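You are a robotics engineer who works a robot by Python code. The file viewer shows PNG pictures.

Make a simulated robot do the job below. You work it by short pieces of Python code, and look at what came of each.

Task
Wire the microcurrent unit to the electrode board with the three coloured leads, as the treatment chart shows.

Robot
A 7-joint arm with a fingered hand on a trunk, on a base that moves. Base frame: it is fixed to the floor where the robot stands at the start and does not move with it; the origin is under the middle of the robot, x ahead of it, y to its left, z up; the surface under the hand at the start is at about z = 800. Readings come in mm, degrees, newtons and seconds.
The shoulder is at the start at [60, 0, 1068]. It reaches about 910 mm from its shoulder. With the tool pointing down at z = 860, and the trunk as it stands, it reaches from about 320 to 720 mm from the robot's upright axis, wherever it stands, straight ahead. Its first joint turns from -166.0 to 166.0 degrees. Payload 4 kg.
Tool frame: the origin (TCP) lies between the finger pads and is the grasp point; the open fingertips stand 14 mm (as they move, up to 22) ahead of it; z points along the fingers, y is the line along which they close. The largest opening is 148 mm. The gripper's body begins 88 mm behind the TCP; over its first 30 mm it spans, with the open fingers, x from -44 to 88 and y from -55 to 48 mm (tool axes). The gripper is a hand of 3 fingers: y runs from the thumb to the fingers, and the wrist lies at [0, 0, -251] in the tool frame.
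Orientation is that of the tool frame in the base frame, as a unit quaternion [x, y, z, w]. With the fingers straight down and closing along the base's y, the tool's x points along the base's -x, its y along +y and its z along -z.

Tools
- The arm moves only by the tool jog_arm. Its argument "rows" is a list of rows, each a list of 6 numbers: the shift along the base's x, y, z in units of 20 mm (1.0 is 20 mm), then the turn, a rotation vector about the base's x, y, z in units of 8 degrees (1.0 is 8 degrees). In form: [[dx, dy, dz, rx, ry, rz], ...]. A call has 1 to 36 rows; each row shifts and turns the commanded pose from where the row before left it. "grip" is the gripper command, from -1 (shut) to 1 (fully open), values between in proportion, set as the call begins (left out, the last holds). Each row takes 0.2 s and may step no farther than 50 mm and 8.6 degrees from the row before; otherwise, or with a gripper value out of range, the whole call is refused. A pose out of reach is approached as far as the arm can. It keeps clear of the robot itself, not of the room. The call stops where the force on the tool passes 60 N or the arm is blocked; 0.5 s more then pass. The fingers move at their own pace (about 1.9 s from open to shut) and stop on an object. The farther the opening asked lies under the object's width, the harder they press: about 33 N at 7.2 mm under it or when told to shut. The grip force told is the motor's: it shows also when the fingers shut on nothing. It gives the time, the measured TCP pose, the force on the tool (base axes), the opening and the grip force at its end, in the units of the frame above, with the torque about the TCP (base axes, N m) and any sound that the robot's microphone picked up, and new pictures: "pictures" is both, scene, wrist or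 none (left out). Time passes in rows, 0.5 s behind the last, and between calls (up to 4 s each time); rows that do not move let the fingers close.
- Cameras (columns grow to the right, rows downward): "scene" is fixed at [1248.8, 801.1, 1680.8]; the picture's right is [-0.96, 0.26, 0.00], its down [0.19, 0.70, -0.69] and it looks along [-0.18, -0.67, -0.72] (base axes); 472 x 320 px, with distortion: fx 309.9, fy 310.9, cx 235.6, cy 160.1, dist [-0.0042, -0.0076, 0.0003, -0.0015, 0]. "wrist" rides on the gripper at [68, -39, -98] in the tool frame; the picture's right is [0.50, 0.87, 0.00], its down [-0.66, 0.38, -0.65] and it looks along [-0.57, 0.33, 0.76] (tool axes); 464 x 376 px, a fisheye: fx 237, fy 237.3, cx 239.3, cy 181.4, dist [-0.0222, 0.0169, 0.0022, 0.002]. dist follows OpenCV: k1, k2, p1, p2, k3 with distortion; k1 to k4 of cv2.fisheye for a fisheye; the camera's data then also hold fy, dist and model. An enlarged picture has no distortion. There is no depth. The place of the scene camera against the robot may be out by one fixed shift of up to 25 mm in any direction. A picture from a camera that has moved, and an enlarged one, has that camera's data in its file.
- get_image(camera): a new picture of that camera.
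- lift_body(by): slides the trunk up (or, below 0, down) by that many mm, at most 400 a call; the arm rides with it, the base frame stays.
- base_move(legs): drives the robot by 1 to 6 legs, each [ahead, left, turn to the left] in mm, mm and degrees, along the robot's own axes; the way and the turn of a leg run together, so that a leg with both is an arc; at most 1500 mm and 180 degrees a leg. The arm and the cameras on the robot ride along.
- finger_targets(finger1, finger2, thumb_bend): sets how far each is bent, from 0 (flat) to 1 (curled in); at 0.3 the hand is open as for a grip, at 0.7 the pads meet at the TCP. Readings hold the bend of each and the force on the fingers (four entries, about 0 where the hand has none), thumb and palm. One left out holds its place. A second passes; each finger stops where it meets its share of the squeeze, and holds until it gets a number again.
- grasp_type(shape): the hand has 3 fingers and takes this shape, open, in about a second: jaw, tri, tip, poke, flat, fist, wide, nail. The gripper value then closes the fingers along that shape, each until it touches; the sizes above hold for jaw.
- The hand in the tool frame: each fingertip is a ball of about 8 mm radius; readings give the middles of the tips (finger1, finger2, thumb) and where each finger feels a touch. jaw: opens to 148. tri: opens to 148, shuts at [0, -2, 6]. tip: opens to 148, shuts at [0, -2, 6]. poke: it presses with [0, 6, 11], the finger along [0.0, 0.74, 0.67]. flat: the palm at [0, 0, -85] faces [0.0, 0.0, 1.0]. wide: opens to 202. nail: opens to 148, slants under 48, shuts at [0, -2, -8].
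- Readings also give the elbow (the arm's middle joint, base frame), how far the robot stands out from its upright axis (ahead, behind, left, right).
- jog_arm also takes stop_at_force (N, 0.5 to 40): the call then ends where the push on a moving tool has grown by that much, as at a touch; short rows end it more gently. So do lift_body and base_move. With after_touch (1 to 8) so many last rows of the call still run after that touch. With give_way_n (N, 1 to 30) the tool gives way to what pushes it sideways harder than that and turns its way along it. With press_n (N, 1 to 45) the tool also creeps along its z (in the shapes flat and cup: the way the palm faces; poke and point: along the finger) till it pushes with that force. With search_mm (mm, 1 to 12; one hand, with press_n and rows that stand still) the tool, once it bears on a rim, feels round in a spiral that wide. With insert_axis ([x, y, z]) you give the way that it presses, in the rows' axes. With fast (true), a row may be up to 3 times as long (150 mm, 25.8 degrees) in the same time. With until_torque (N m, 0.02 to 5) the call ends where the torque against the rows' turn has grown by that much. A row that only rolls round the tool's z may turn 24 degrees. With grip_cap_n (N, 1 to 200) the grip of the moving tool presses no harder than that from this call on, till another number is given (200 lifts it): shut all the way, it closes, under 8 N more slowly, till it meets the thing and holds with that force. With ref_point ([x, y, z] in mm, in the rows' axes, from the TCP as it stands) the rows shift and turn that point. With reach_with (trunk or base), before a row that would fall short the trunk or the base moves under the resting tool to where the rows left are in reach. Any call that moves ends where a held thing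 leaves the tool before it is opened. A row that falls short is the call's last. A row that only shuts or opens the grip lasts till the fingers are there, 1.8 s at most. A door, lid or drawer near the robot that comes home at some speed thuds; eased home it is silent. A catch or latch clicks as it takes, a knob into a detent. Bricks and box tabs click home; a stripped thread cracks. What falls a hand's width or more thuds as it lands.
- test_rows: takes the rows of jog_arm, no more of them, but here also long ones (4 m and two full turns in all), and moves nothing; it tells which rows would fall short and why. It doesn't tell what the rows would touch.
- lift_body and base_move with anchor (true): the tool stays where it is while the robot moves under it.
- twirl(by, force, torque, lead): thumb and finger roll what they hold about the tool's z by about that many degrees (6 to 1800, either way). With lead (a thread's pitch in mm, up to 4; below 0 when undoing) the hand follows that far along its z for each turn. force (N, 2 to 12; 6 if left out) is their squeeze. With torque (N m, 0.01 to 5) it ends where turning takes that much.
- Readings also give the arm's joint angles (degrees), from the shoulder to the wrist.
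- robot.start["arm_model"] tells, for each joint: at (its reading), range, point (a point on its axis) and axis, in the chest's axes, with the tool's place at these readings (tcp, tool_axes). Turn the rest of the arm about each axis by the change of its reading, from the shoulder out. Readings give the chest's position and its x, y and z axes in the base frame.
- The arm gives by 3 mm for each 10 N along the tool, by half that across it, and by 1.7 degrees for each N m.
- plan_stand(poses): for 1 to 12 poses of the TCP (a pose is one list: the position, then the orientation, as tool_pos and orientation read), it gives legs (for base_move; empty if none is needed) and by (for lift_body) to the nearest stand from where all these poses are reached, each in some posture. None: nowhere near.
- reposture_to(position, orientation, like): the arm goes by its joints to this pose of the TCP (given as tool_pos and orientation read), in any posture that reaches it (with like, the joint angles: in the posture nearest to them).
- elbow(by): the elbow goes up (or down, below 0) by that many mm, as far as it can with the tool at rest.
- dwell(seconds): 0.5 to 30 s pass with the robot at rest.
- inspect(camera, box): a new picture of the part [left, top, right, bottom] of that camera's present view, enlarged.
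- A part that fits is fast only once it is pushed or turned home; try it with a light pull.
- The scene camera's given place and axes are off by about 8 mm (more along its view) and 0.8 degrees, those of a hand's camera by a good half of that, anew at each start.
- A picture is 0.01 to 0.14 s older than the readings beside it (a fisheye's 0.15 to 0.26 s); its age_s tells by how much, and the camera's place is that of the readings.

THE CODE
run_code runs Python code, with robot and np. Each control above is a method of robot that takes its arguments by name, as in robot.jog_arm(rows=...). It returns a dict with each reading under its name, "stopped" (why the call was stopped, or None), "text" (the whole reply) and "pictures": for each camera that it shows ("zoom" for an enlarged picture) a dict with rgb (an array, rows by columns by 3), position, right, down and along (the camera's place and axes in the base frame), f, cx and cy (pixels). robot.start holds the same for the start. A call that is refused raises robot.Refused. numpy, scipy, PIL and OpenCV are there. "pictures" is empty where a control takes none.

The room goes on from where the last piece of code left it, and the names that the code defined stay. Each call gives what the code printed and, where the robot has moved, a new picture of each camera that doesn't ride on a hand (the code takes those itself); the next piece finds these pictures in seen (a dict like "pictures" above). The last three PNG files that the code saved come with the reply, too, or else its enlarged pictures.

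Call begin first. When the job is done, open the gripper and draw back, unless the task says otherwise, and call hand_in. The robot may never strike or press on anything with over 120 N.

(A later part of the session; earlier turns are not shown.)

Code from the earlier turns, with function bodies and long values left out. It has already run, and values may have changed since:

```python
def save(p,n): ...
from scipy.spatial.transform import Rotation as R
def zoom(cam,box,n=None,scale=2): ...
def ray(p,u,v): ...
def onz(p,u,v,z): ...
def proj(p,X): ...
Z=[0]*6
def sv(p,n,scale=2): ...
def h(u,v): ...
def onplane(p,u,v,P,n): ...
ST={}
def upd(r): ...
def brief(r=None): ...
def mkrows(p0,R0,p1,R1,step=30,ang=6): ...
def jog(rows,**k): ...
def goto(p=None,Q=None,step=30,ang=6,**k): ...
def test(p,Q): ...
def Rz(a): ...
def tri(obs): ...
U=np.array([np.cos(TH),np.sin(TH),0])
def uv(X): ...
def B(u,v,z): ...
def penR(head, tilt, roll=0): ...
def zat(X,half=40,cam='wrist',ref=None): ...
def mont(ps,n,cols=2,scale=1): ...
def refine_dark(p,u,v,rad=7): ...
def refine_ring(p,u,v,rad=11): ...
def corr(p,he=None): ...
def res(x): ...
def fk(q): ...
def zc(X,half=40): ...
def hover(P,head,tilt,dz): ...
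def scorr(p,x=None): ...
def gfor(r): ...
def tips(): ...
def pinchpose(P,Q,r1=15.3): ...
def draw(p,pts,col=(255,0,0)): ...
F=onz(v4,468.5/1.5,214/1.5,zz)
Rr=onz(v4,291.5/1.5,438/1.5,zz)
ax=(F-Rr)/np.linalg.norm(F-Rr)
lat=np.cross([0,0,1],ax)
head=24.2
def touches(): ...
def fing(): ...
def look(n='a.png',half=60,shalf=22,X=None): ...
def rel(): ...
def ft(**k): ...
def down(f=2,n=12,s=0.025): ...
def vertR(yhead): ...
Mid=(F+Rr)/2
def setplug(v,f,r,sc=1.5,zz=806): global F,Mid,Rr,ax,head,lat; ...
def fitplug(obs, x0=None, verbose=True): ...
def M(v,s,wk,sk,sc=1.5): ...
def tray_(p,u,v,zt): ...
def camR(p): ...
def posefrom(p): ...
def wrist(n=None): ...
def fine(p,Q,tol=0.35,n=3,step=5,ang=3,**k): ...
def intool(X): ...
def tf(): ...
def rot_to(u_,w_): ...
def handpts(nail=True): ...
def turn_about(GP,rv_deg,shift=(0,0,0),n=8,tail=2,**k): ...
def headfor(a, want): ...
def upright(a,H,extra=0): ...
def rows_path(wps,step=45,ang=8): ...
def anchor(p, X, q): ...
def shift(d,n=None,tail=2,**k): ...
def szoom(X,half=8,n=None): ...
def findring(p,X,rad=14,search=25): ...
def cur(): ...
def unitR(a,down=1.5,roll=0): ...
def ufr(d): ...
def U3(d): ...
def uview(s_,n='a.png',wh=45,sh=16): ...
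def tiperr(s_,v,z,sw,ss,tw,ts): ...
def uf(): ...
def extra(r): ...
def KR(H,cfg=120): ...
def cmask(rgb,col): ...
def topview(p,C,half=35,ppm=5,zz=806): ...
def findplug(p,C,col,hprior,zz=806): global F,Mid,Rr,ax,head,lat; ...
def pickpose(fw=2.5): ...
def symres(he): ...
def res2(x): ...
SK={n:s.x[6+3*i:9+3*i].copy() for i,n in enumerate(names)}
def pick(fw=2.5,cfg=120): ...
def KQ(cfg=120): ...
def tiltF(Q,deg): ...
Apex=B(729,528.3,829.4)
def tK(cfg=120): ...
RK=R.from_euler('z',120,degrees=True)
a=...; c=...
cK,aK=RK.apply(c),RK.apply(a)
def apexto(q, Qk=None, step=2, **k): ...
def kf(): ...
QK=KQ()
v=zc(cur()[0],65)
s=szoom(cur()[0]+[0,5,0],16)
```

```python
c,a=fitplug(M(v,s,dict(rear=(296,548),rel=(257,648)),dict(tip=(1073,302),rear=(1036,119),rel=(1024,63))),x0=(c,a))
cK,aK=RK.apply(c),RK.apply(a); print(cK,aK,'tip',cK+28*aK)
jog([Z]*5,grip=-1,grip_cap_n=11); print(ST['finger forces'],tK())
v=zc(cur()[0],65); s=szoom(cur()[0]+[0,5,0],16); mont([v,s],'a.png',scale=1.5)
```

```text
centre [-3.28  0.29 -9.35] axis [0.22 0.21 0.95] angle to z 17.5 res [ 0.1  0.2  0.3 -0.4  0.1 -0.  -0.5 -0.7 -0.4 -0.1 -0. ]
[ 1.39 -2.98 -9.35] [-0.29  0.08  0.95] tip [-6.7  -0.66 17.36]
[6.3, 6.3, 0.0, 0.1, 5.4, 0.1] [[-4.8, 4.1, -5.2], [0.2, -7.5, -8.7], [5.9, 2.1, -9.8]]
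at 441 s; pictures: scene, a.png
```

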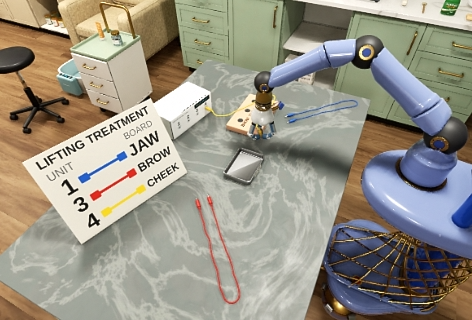

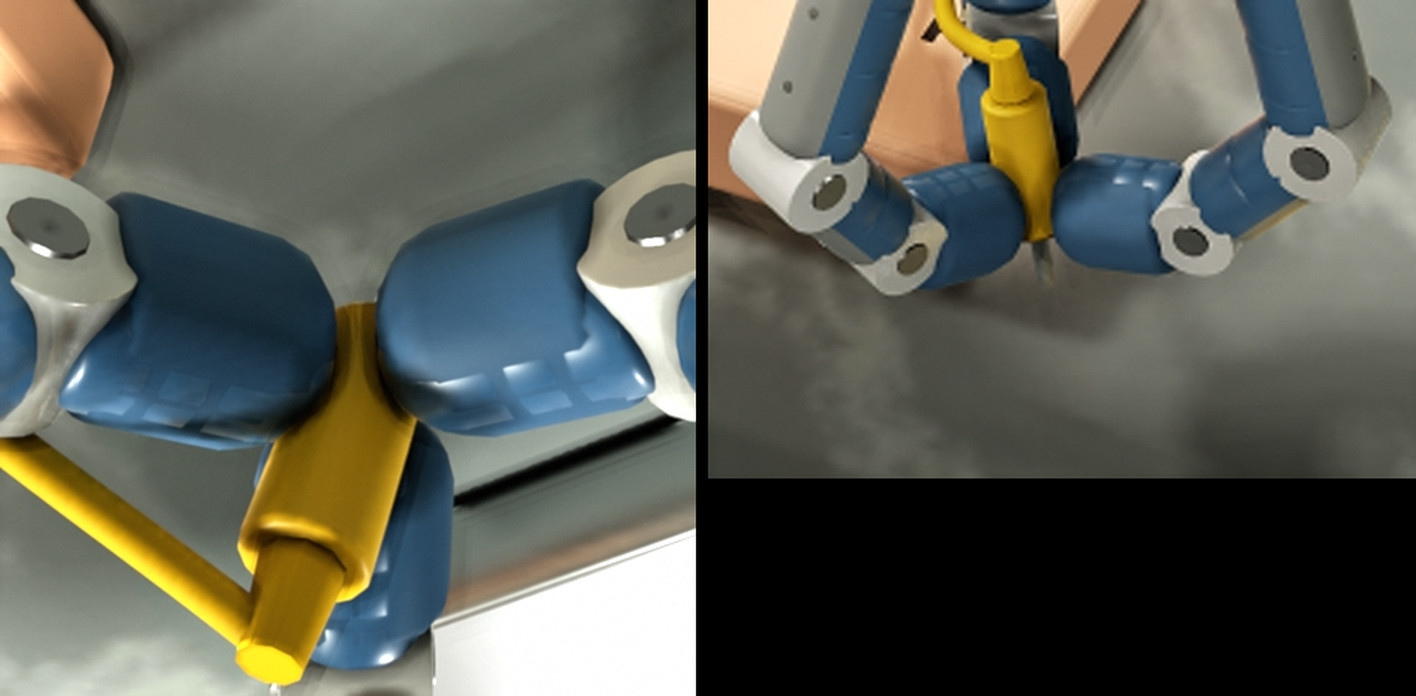

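```python
c,a=fitplug(M(v,s,dict(rear=(305,558),rel=(271,663)),dict(tip=(1046,284),rear=(1013,102),rel=(1004,49))),x0=(c,a)); tipT=c+28*a
goto(cur()[0]+[0,0,25],None,step=6)
r=upd(robot.base_move(legs=[[0,-165,0]])); print(uv(np.r_[ST['robot x, y, heading'][:2],0]))
Qi=upright(a,132); print(np.degrees((Qi*cur()[1].inv()).magnitude()))
pi_=SK['cheek']+[0,0,14]-Qi.apply(tipT); print(uv(pi_+Qi.apply([0,0,-251])))
print(robot.test_rows(rows=rows_path([(pi_+[0,0,15],Qi),(pi_-[0,0,25],Qi)]))['text'])
goto(pi_+[0,0,15],Qi,step=8,ang=4); goto(pi_,Qi,step=4); jog([Z,Z]); print(ST['finger forces'],ST['joint angles'])
v=zc(SK['cheek']+[0,0,22],70); s=szoom(SK['cheek']+[0,0,22],16); mont([v,s],'a.png',scale=1.5)
```

```text
centre [ -3.44   0.3  -10.13] axis [0.2  0.15 0.97] angle to z 14.6 res [ 0.   0.3  0.3 -0.5  0.1 -0.  -0.4 -0.6 -0.4 -0.1  0. ]
[ 76.98 375.92   0.  ]
14.388710319035358
[ 770.33  333.61 1103.72]
every row is in reach
fingertips at the last pose, as now bent (base frame): [[834.0, -289.0, 843.0], [854.0, -291.0, 847.0], [840.0, -307.0, 848.0]]
[6.5, 6.3, 0.0, 0.0, 5.3, 0.0] [14.9, 66.6, 29.2, 46.5, -32.1, 58.0, -111.6]
at 450 s; pictures: scene, a.png
```

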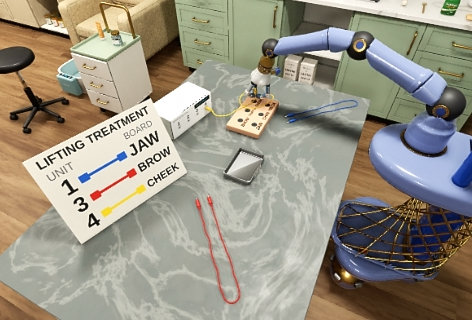

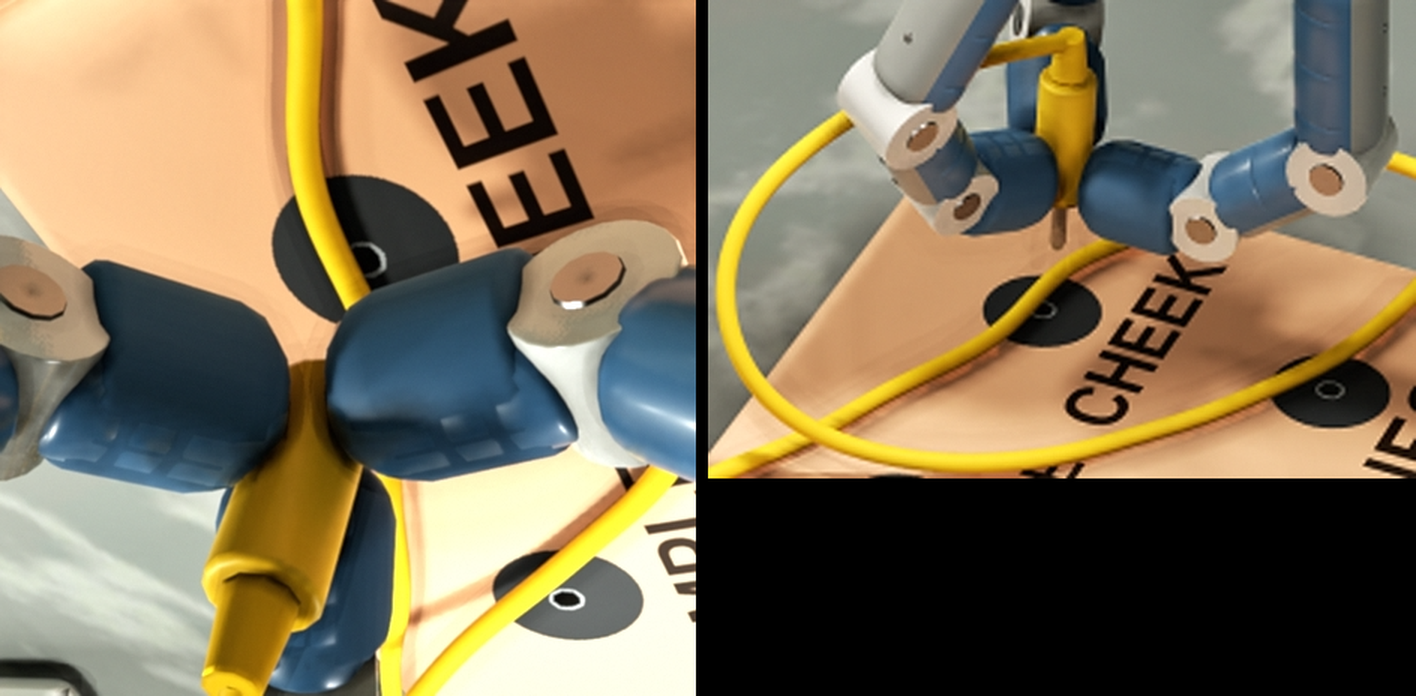

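```python
va,e2=anchor(v,SK['cheek'],(366/1.5,258/1.5)); za,e=anchor(s,SK['cheek'],((1043-708)/1.5,309/1.5)); print(e,e2)
c,a=fitplug(M(va,za,dict(rear=(262,590),rel=(232,690)),dict(tip=(1058,247),rear=(1067,82),rel=(1070,38))),x0=(c,a)); tipT=c+28*a
t,Q=cur(); off=t+Q.apply(tipT)-SK['cheek']; print(uv(off),Q.apply(a))
shift(-off+[0,0,off[2]]-10*U); shift([0,0,-(off[2]-5)])
r=jog([[0,0,-0.025,0,0,0]]*18,stop_at_force=2.5); t,Q=cur(); print(uv(t+Q.apply(tipT)-SK['cheek']),ST['contact_force'])
z0=szoom(SK['cheek']+[0,0,10],16)
shift([0,0,1.2]); shift(38*U,stop_at_force=5); print(ST.get('mean force'),ST['finger forces'])
z1=szoom(SK['cheek']+[0,0,10],16)
shift(-28*U+[0,0,2],stop_at_force=5)
z2=szoom(SK['cheek']+[0,0,10],16); z3=zoom('scene',[200,85,320,166]); mont([z0,z1,z2,z3],'a.png',scale=1.3)
```

```text
[ 0.76 -0.12 -0.2 ] [-1.74  1.07 -1.25]
centre [ -0.64  -0.58 -10.74] axis [0.22 0.14 0.97] angle to z 14.9 res [ 0.1  0.3  0.3 -0.5  0.1 -0.1 -0.3 -0.5 -0.4 -0.3 -0. ]
[-2.   -2.53 14.72] [-0.02 -0.01 -1.  ]
STOPPED: stopped in row 17: the force on the tool changed by as much as was asked; the commanded pose now lies on the row's line, as far along as the tool got
[-11.67  -0.35  -1.37] [0.6, -1.0, 2.7]
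[0.01, -0.04, 0.02] [10.5, 9.5, 0.1, 0.1, 7.8, 0.1]
at 465 s; pictures: scene, a.png
```

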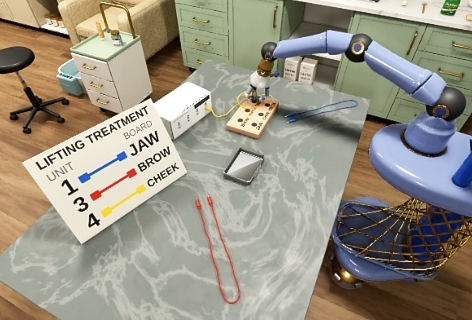

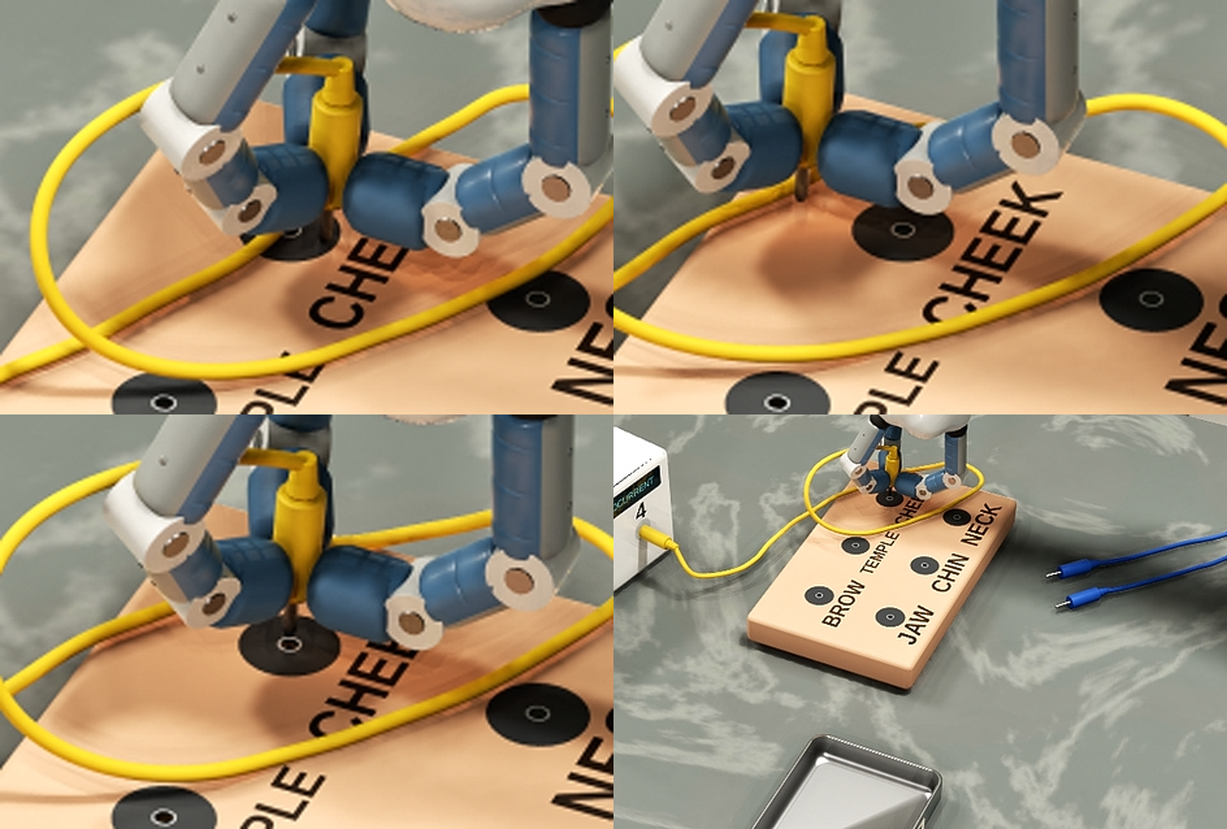

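```python
zz=SK['cheek'][2]
d=onz(z0,329/1.3,237.5/1.3,zz+1)-onz(z0,289/1.3,230/1.3,zz); print(uv(d))
e=d+10*U; e[2]=0; print(uv(e))
shift(-e*0.8,n=2)
for i in range(4):
    r=jog([[0,0,-0.05,0,0,0]]*3+[Z,Z],stop_at_force=6); t,Q=cur(); print(uv(t+Q.apply(tipT)-SK['cheek']),ST.get('mean force'),ST['finger forces'],extra(r))
    if r['stopped'] or ST['mean force'][2]>6: break
z=szoom(SK['cheek']+[0,0,8],8,'a.png')
```

```text
[-10.53   0.18   1.  ]
[-0.53  0.18  0.  ]
[ 0.11 -0.42 -2.49] [-0.04, -0.15, -0.36] [10.7, 9.3, 0.0, 0.1, 7.9, 0.0] []
[-1.55 -1.71 -3.86] [-0.75, 0.88, 0.88] [10.9, 9.3, 0.0, 0.0, 8.0, 0.0] []
[-0.39 -0.88 -6.46] [0.15, 0.35, 3.53] [10.9, 10.2, 0.0, 0.1, 8.3, 0.0] []
[-0.73 -0.69 -9.35] [0.21, 0.86, 3.73] [11.1, 10.5, 0.1, 0.0, 8.7, 0.0] []
at 471 s; pictures: scene, a.png
```

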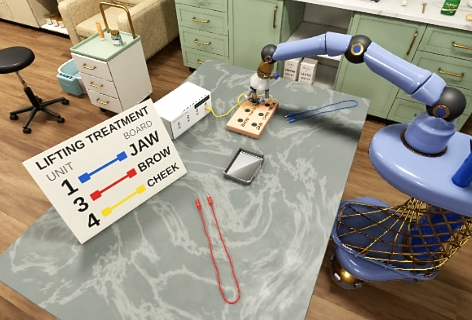

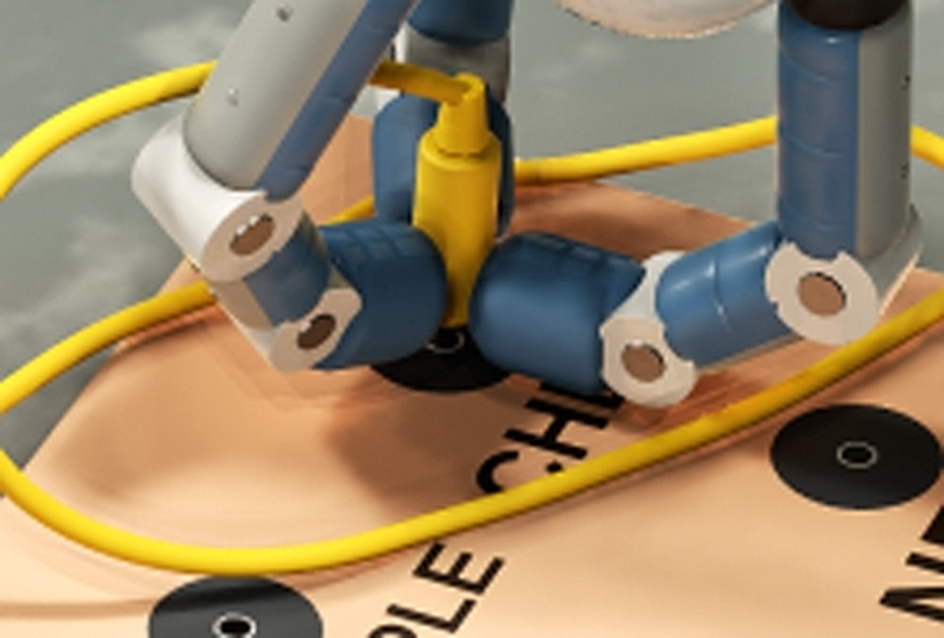

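```python
def push_home(dirv,n=7,lim=17,step=2):
    snapped=False
    for i in range(n):
        r=shift(np.array(dirv)*step,n=2,stop_at_force=10); f=np.array(ST.get('mean force',ST['contact_force'])); ex=extra(r)
        print(np.round(cur()[0],1),f,ST['finger forces'],ex)
        if any('snap' in l or 'click' in l for l in ex): snapped=True; after=i
        if r['stopped'] or -(f@dirv)>lim or (snapped and i>after): break
    return snapped
def pull_test(dirv,target=2.5,n=9):
    for i in range(n):
        r=shift(-np.array(dirv)*1.2,n=1); f=np.array(ST['mean force'])
        if f@dirv>target: break
    print('pull',round(f@dirv,1),np.round(cur()[0],1),extra(r))
DN=np.array([0,0,-1.])
shift([0,0,0.8]); jog([Z]*3,grip=gfor(20)); shift([0,0,9])
jog([Z]*6,grip=-1,grip_cap_n=14); print(ST['mean force'],ST['finger forces'],tK())
print(push_home(DN))
z=szoom(SK['cheek']+[0,0,8],8,'a.png')
```

```text
[-1.35, 1.28, 0.22] [13.7, 12.5, 0.0, 0.0, 11.9, 0.0] [[-7.5, 3.3, -0.7], [-0.4, -5.9, -9.7], [4.1, 1.8, -9.1]]
[ 845.2 -295.4  844.7] [-3.08  2.13  2.27] [14.6, 13.1, 0.1, 0.1, 12.7, 0.0] []
[ 845.1 -295.5  844.5] [-3.03  3.25  4.47] [15.7, 13.8, 0.0, 0.0, 13.2, 0.0] []
[ 844.4 -295.2  843.2] [-2.57  3.35  7.8 ] [16.7, 15.1, 0.0, 0.1, 13.8, 0.1] []
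[ 846.1 -295.5  843. ] [-2.68  3.33 10.  ] [17.0, 16.0, 0.1, 0.0, 14.6, 0.0] []
[ 845.4 -295.3  842.8] [-2.19  3.18 12.5 ] [17.7, 16.7, 0.0, 0.0, 15.2, 0.0] []
[ 845.2 -295.5  841.5] [-1.65  3.26 14.51] [18.4, 16.9, 0.1, 0.0, 15.6, 0.0] []
[ 847.  -295.7  837.3] [-2.12  2.4  11.14] [17.6, 16.4, 0.0, 0.1, 14.8, 0.0] ['heard: snap']
True
at 484 s; pictures: scene, a.png
```

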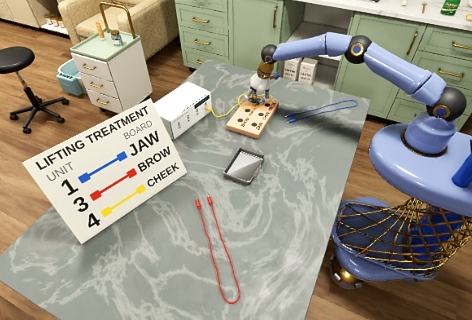

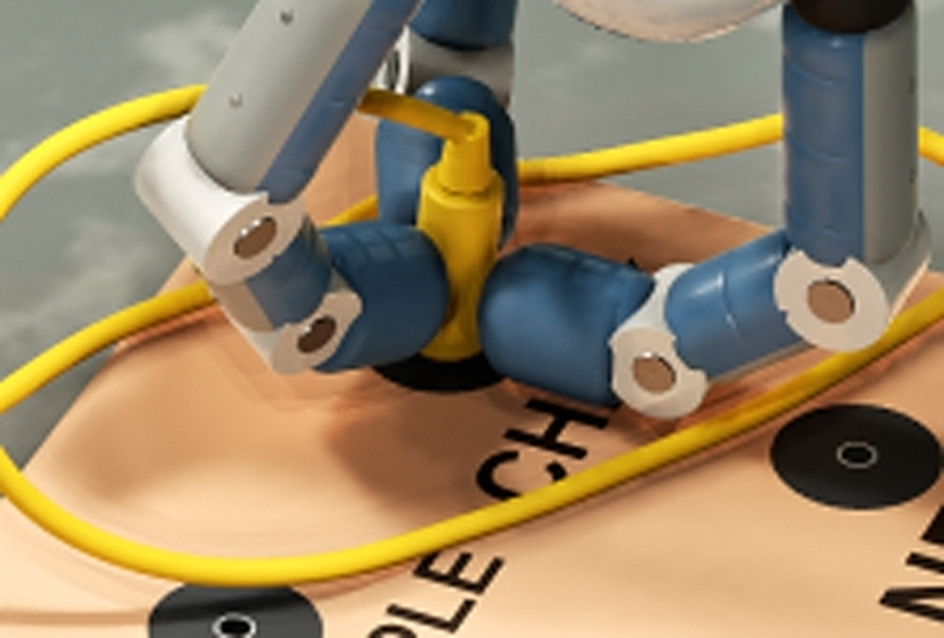

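```python
shift([0,0,-1.5],stop_at_force=8); print(ST.get('mean force'))
pull_test(DN,n=14)
jog([Z]*3,grip=gfor(27)); shift([0,0,25],n=8,stop_at_force=3); print(ST.get('mean force'))
z0=szoom(SK['cheek']+[0,0,25],22)
jog([Z]*3,grip=gfor(45)); shift([0,0,55],n=11,stop_at_force=3); print(ST.get('mean force'))
z1=szoom(SK['cheek']+[0,0,25],22); mont([z0,z1],'a.png',scale=1.4)
```

```text
[-2.08, 3.2, 12.08]
pull 3.1 [ 845.9 -296.   839.5] []
[0.11, 0.1, 0.44]
[0.32, -0.15, 0.28]
at 502 s; pictures: scene, a.png
```

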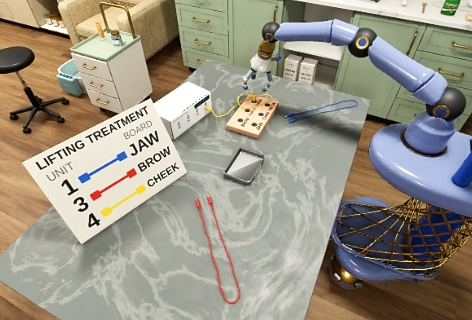

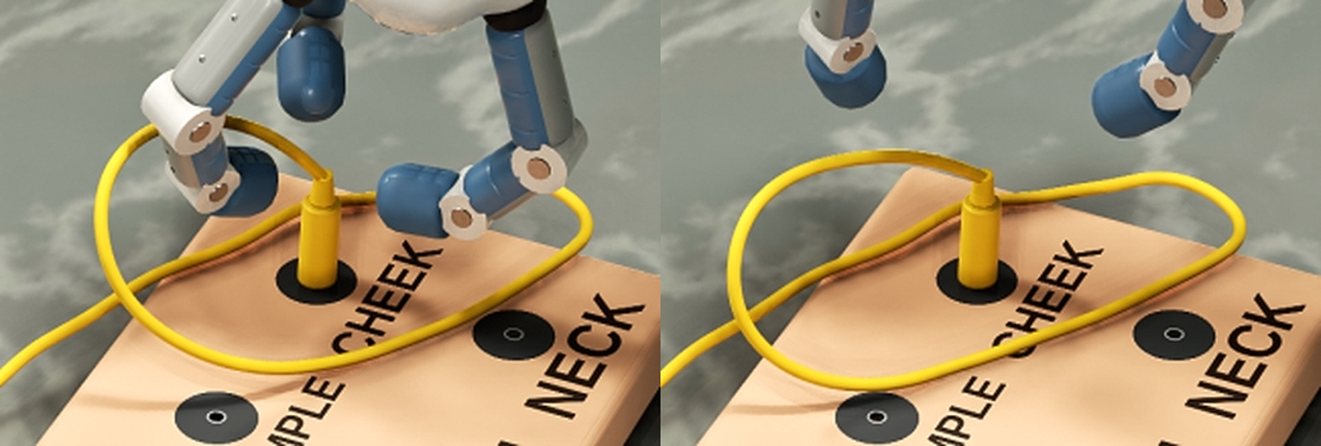

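```python
goto(B(720,376,960),penR(-45,8,120),step=12,ang=5)
r=upd(robot.base_move(legs=[[0,250,0],[8,230,0]])); print(uv(np.r_[ST['robot x, y, heading'][:2],0]),ST['robot x, y, heading'],r['stopped'])
zr=scorr(zoom('scene',[170,185,250,240]))
RP=[onz(zr,*h(*q),806) for q in [(333,211),(470,173)]]; print([uv(p) for p in RP])
goto(B(740,880,940),KR(-10),step=12,ang=6); goto(B(745,880,900),KR(-100),step=12,ang=6,grip=gfor(24)); jog([Z,Z]); print(ST['joint angles'])
wrist('a.png')
```

```text
[ 86.42 857.97   0.  ] [625.0, 594.1, -40.9] None
[array([793.63, 917.41, 806.  ]), array([763.56, 888.57, 806.  ])]
[-7.7, 52.7, -11.5, 61.1, 10.3, 66.8, 86.2]
at 515 s; pictures: scene, a.png
```

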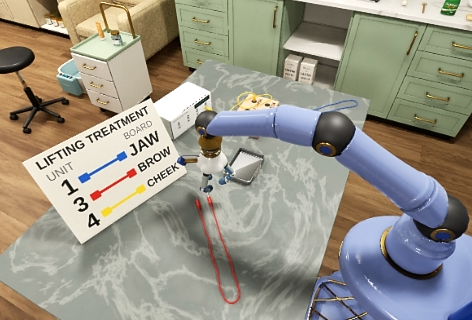

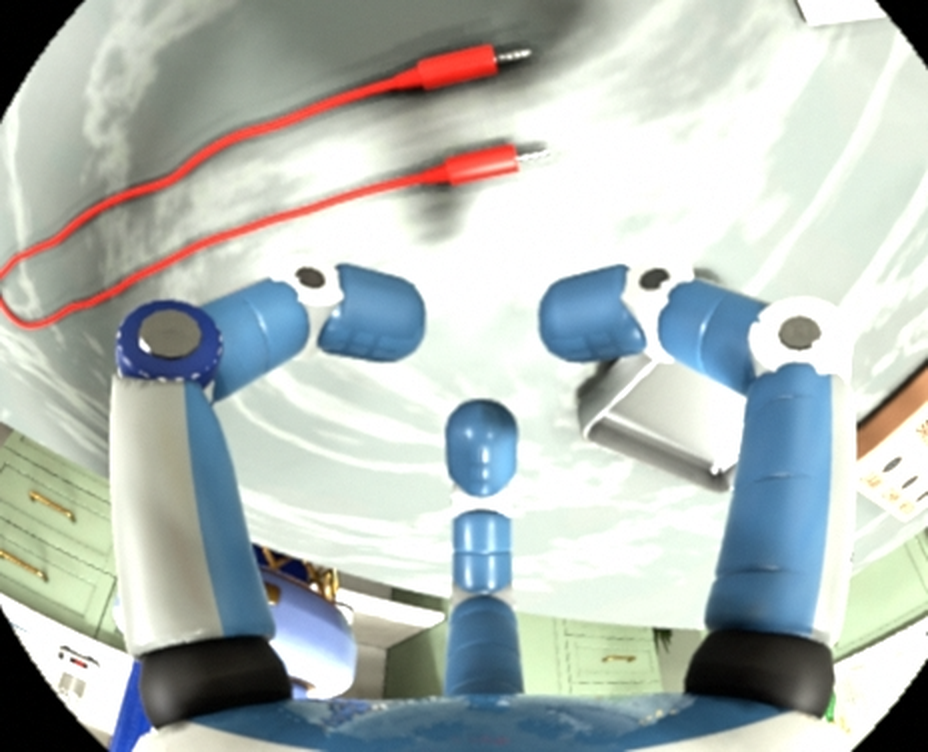

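```python
def locate(C0,col,hp,cfg=120):
    l=np.array([-np.sin(np.radians(hp)),np.cos(np.radians(hp)),0])
    goto(C0-25*l+[0,0,60],KR(hp,cfg),step=10,ang=6); jog([Z,Z])
    v=zc(C0,55); im=findplug(v,C0,col,hp)
    goto(Mid+2*ax+6*lat+[0,0,8],KR(head,cfg),step=8); jog([Z,Z])
    v=zc(Mid,60); return v,im
v,im=locate(RP[1],'red',-92); mont([im,draw(v,[F,Rr],(0,0,0))],'a.png',scale=1.3); rel()
```

```text
plug mid [1157.28  176.7   806.  ] [762.15 888.62 806.  ] head -87.2 extent 31.3 12.7 ext 0.2
tip [[38.6, 19.1, 15.1], [17.4, -18.2, 15.4], [-3.6, 18.9, 15.2]]
touch [None, None, None]
at 520 s; pictures: scene, a.png
```

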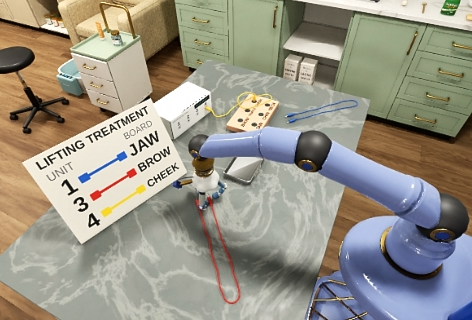

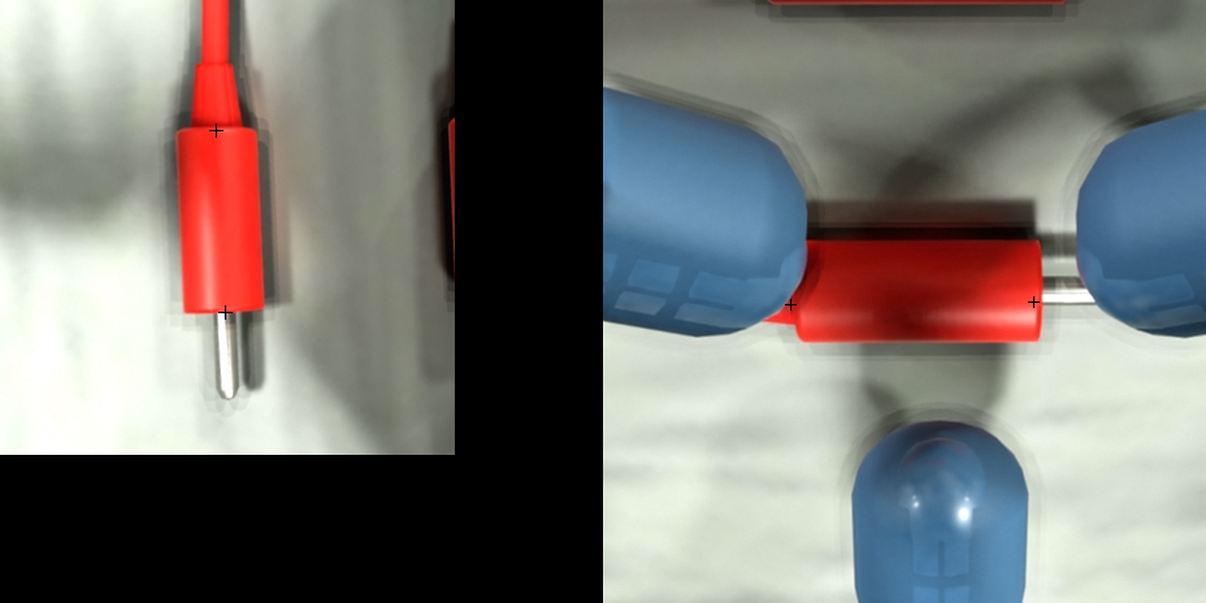

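```python
setplug(v,(1041-603,290),(797-603,291),sc=1.3)
pick(2.5)
goto(B(715,860,870),KR(-50),step=8,ang=5)
r=upd(robot.base_move(legs=[[0,-160,0]])); print(ST['finger forces'],tK())
goto(None,KR(10),ang=5)
r=upd(robot.base_move(legs=[[0,-150,0]])); print(uv(np.r_[ST['robot x, y, heading'][:2],0]),ST['finger forces'],tK())
Qc=KR(62); QK=vertR(62+90); pc=Apex-QK.apply([13.5,-3.5,0])
goto(np.r_[pc[:2],860],Qc,step=8,ang=5); goto(np.r_[pc[:2],838],Qc,step=4); jog([Z,Z]); print(ST['finger forces'],tK(),ST['joint angles'])
v=zc(cur()[0],60); s=szoom(cur()[0]+[0,5,5],22); mont([v,s],'a.png',scale=1.5)
```

```text
plug [1159.75  161.97  806.  ] [1158.5   189.88  806.  ] head -87.42543971683837 len 27.94028869613361
tip [[28.9, 12.2, 1.0], [16.5, -11.1, 1.5], [3.3, 12.0, 1.4]]
touch [[26.5, 6.5, 0.1], [16.1, -7.3, -2.2], [4.4, 6.8, -1.4]]
[3.1, 6.6, 0.0, 0.1, 1.9, 0.0] [1164.6, 173.6, 798.3]
bend [0.72, 0.71, 0.59] ff [3.2, 4.1, 0.0, 0.0, 1.2, 0.0] tips [[12.8, 7.0, -8.8], [-13.6, 7.9, -9.2], [-0.2, -15.1, -9.2]] touch [[6.8, 8.7, -8.1], [-8.4, 5.3, -7.2], [-6.3, -12.0, -7.1]] gf 5.1
[3.6, 4.5, 0.0, 0.0, 1.5, 0.1] [[-11.0, 2.2, -7.6], [0.3, -9.7, -7.2], [13.3, 0.6, -7.1]]
[ 87.32 544.55   0.  ] [3.2, 4.4, 0.0, 0.1, 1.7, 0.1] [[-10.0, 2.4, -8.3], [0.3, -10.5, -7.9], [13.2, 1.3, -7.6]]
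[3.3, 4.5, 0.0, 0.0, 1.6, 0.0] [[-10.1, 2.3, -7.1], [-0.4, -10.1, -6.8], [12.7, 1.4, -7.0]] [12.9, 54.9, 21.7, 71.6, -21.2, 57.4, -61.0]
at 542 s; pictures: scene, a.png
```

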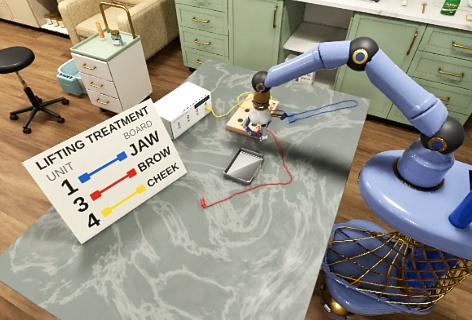

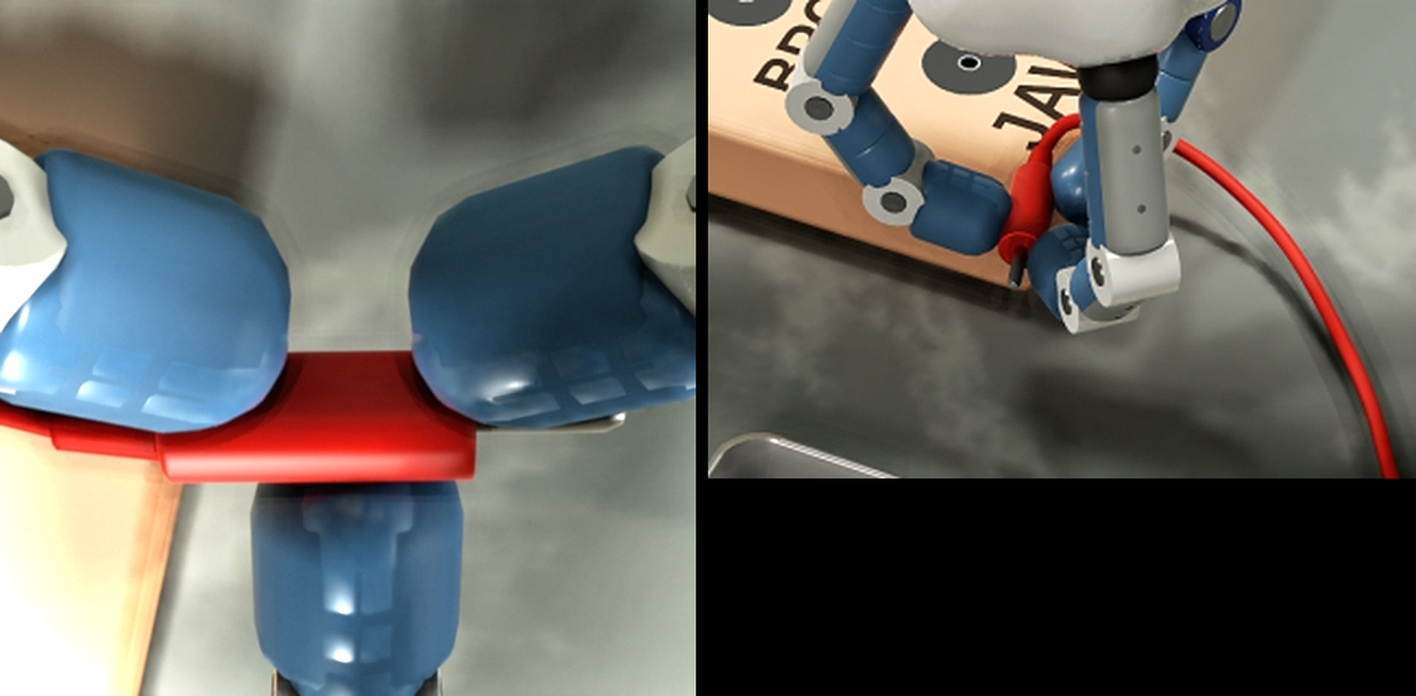

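```python
def corner_press(n=4,q=(13.5,-3.5)):
    QK=KQ(); apexto([q[0],q[1],3.6]); e=QK.inv().apply(Apex-cur()[0]); print(e)
    if np.hypot(e[0]-q[0],e[1]-q[1])>1: apexto([q[0],q[1],3.6])
    for i in range(n):
        jog([[0,0,-0.05,0,0,0]]*3+[Z,Z],stop_at_force=5); print(QK.inv().apply(Apex-cur()[0]),kf(),ST['finger forces'],tK())
        if ST['stopped']: break
def look2(n='a.png',wh=60,sh=16):
    v=zc(cur()[0],wh); s=szoom(cur()[0]+[0,5,5],sh); mont([v,s],n,scale=1.5); return v,s
corner_press(); v,s=look2()
```

```text
[13.2  -3.07  3.65]
[12.88 -2.57  1.19] [-0.16  0.13 -0.84] [3.1, 4.8, 0.1, 0.0, 2.1, 0.0] [[-10.3, 1.7, -6.8], [-0.2, -10.7, -8.1], [12.9, 2.0, -8.1]]
[14.83 -2.87 -0.76] [-0.19  0.36 -2.72] [3.4, 5.8, 0.1, 0.0, 2.5, 0.0] [[-10.7, 1.9, -7.2], [0.1, -10.7, -8.0], [13.0, 1.5, -9.4]]
[14.69 -3.27 -4.12] [-1.18  0.04 -1.79] [3.5, 5.6, 0.1, 0.0, 1.7, 0.1] [[-10.2, 1.9, -6.9], [0.4, -10.5, -8.6], [12.2, 1.6, -10.8]]
[13.34 -3.63 -8.23] [-0.55 -0.63 -0.86] [2.8, 4.3, 0.0, 0.0, 1.2, 0.1] [[-9.6, 1.3, -5.2], [-1.1, -9.2, -8.5], [12.1, 2.1, -12.2]]
at 548 s; pictures: scene, a.png
```

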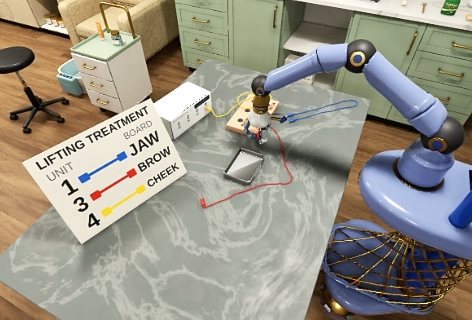

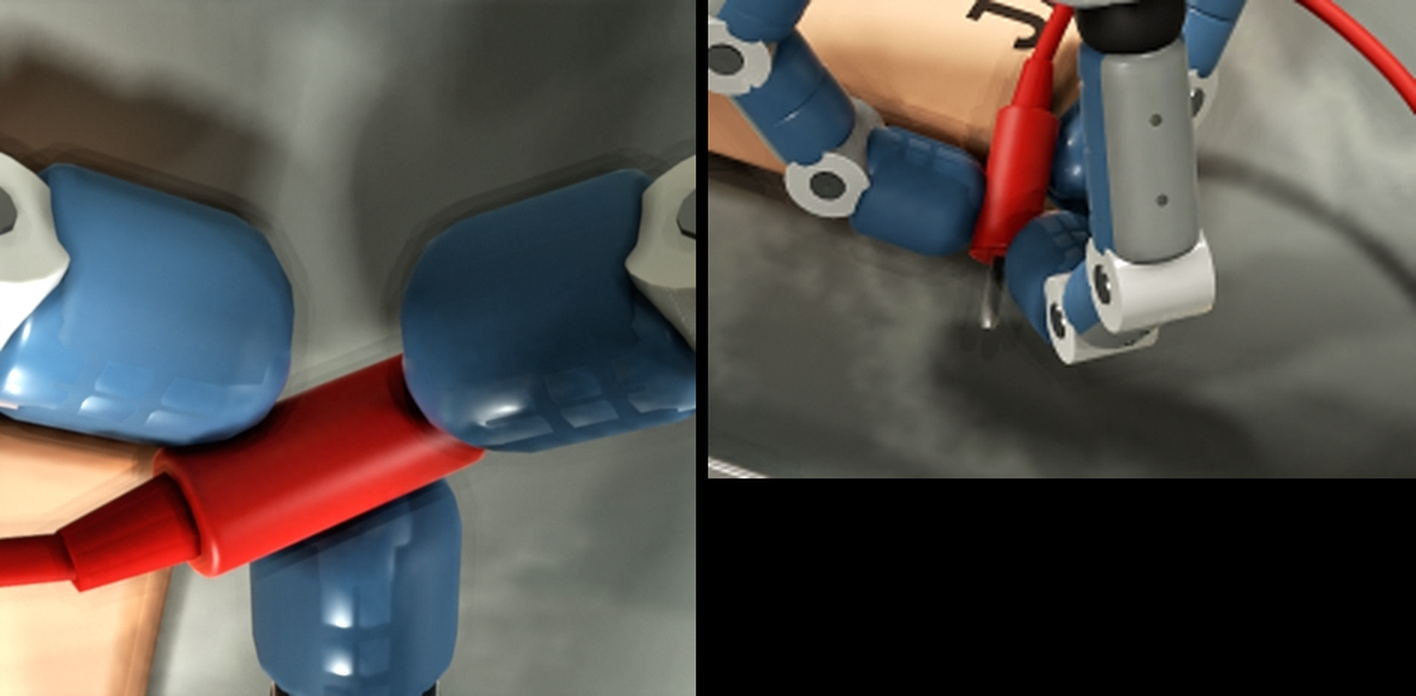

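```python
def showK():
    global cK,aK
    cK,aK=RK.apply(c),RK.apply(a); dn=np.array([0,0,1.])-aK[2]*aK; dn/=np.linalg.norm(dn)
    print('K centre',cK,'axis',aK,'tip',cK+28*aK,'rear low rim',cK-14*aK+6.3*dn)
c,a=fitplug(M(v,s,dict(front=(447,398),rear=(186,515),rel=(70,560)),dict(tip=(987,326),front=(996,250),rear=(1029,112),rel=(1040,61))),x0=([0,0,-9],[0.4,0.7,0.5])); showK()
jog([[0,0,-0.05,0,0,0]]*4+[Z,Z],stop_at_force=5); print(KQ().inv().apply(Apex-cur()[0]),kf(),ST['finger forces'],tK())
v,s=look2()
```

```text
centre [-6.72  0.03 -7.26] axis [0.42 0.74 0.53] angle to z 57.9 res [-0.1  0.2 -0.2 -0.3  0.6 -0.2  0.  -0.2  0.3  0.  -0.2 -0.5 -0.4 -0.5 -0. ]
K centre [ 3.33 -5.84 -7.26] axis [-0.85 -0.01  0.53] tip [-20.39  -6.11   7.62] rear low rim [18.54 -5.66 -9.36]
[ 14.13  -2.41 -11.18] [-0.47  0.03 -0.49] [3.2, 4.6, 0.0, 0.1, 2.1, 0.0] [[-8.0, 1.8, -5.6], [0.2, -9.1, -8.4], [9.5, 1.5, -12.4]]
at 550 s; pictures: scene, a.png
```

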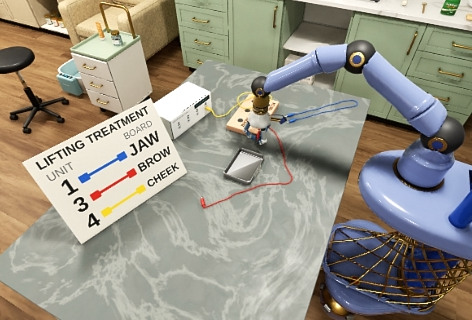

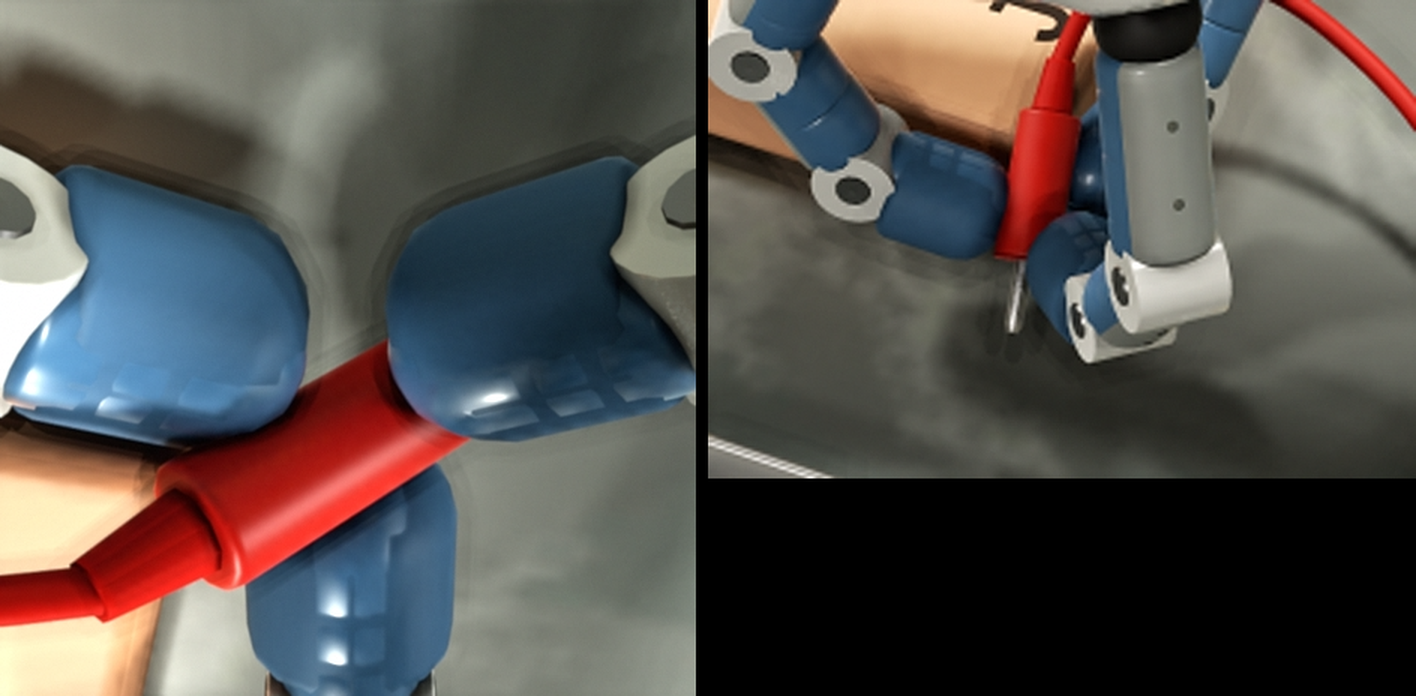

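```python
QK=KQ()
shift(QK.apply([0.5,-2,2]),n=3,stop_at_force=5); print(QK.inv().apply(Apex-cur()[0]),kf(),ST['finger forces'],tK())
shift(QK.apply([3,0,0]),n=4,stop_at_force=5); print(QK.inv().apply(Apex-cur()[0]),kf(),ST['finger forces'],tK())
shift(QK.apply([-6,2,-1]),n=3); shift(QK.apply([-8,3,-30]),n=8)
jog([Z]*4,grip=-1,grip_cap_n=10)
goto(None,KR(110),ang=5); jog([Z,Z]); print(ST['finger forces'],tK(),ST['joint angles'])
v,s=look2(wh=65)
```

```text
[ 13.76  -1.98 -13.28] [-0.7   0.41 -1.38] [3.2, 5.2, 0.0, 0.0, 2.7, 0.0] [[-7.6, 3.5, -6.3], [0.3, -8.5, -9.3], [7.8, 2.4, -12.0]]
[ 12.12  -1.37 -13.76] [-3.23 -0.18 -0.56] [3.9, 4.8, 0.0, 0.0, 2.5, 0.1] [[-8.0, 2.8, -5.7], [-0.2, -8.4, -8.7], [7.5, 1.8, -12.2]]
[8.6, 9.9, 0.1, 0.1, 6.0, 0.0] [[-7.0, 2.9, -4.8], [0.7, -7.9, -7.4], [6.8, 3.0, -11.6]] [17.7, 55.5, 31.7, 73.1, -29.7, 59.8, -103.0]
at 560 s; pictures: scene, a.png
```

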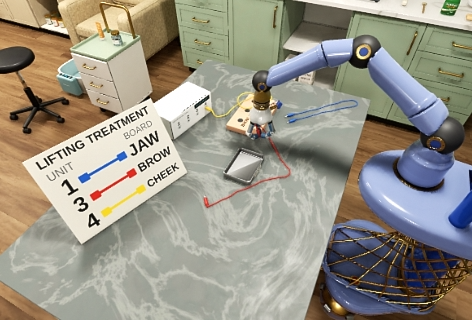

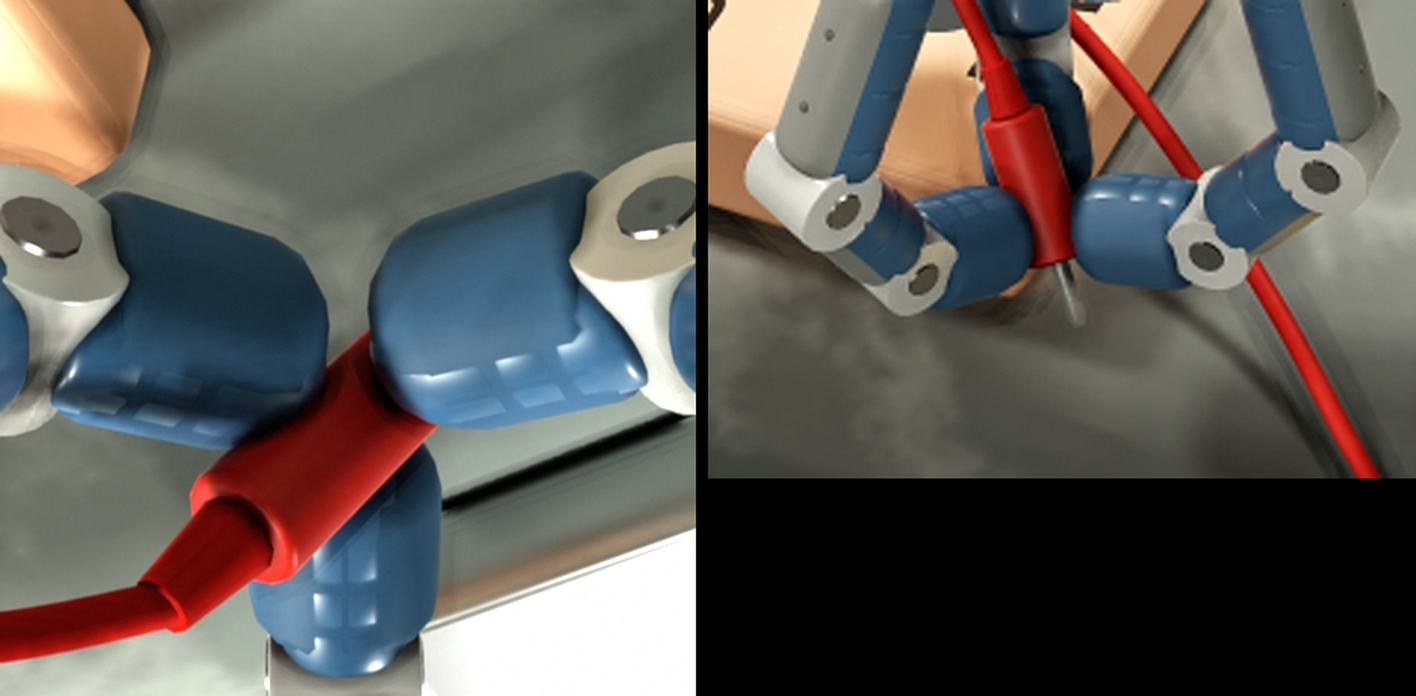

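```python
c,a=fitplug(M(v,s,dict(rear=(243,528),rel=(163,606)),dict(tip=(1081,324),rear=(1015,120),rel=(996,65))),x0=(c,a)); showK()
def wall_push(target,vpos=470,extra_mm=2.0):
    # target: wanted axis in K coordinates
    dl=np.array(target)[:2]-aK[:2]; az=np.degrees(np.arctan2(dl[1],dl[0])); H=139.3-180+az
    Qw=KR(H); QK=vertR(H+90); tipK=cK+28*aK; L=(tipK-[0,-1,-8])@aK
    pw=B(724,vpos,822.5)-QK.apply(tipK); print('H',H,'L',L,uv(pw))
    goto(np.r_[pw[:2]-15*U[:2],pw[2]+18],Qw,step=8,ang=5); goto(pw,Qw,step=4); jog([Z]); shift((pw-cur()[0])*0.8)
    d=U*(3+L*np.linalg.norm(dl)+extra_mm)+np.array([0,0,0.7*L*(target[2]-aK[2])])
    for i in range(3):
        shift(d/3,n=5,stop_at_force=7); print(uv(cur()[0]),kf(),ST['finger forces'],tK())
    shift(-6*U+[0,0,1],n=3); shift([0,0,22],n=5)
tgt=np.array([-0.866*np.sin(np.radians(15)),0.5*np.sin(np.radians(15)),np.cos(np.radians(15))])
wall_push(tgt)
goto(B(760,560,880),penR(-50,25,240),step=8,ang=4); jog([Z,Z]); print(ST['joint angles'],ST['finger forces'],tK())
v,s=look2(wh=65)
```

```text
centre [-4.16 -0.4  -9.18] axis [0.28 0.49 0.82] angle to z 34.6 res [-0.1  0.1  0.4 -0.3  0.1  0.1 -0.4 -0.5 -0.3 -0.3 -0. ]
K centre [ 2.43 -3.41 -9.18] axis [-0.57 -0.    0.82] tip [-13.49  -3.51  13.85] rear low rim [ 15.57  -3.32 -17.12]
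H -19.54785437547335 L 25.6559378672434 [710.15 468.41 836.35]
[715.46 467.27 836.76] [ 0.3  -0.15 -0.17] [9.0, 9.9, 0.1, 0.0, 5.6, 0.0] [[-5.9, 3.8, -4.8], [0.1, -8.6, -8.1], [5.2, 2.6, -12.5]]
[718.41 468.39 838.53] [ 2.14  0.68 -0.56] [8.0, 9.0, 0.0, 0.0, 6.3, 0.0] [[-5.7, 2.3, -6.8], [0.8, -8.9, -9.2], [5.8, 2.0, -11.5]]
[722.94 467.6  840.34] [ 3.35  1.07 -1.83] [7.8, 8.8, 0.0, 0.0, 6.9, 0.0] [[-4.1, 3.2, -6.7], [1.2, -8.0, -9.6], [4.9, 1.9, -10.2]]
[-13.9, 41.8, -15.2, 91.9, 11.4, 22.9, 64.7] [9.7, 9.7, 0.0, 0.1, 5.4, 0.0] [[-3.8, 4.2, -6.1], [1.1, -7.2, -9.0], [4.7, 1.5, -11.2]]
at 580 s; pictures: scene, a.png
```

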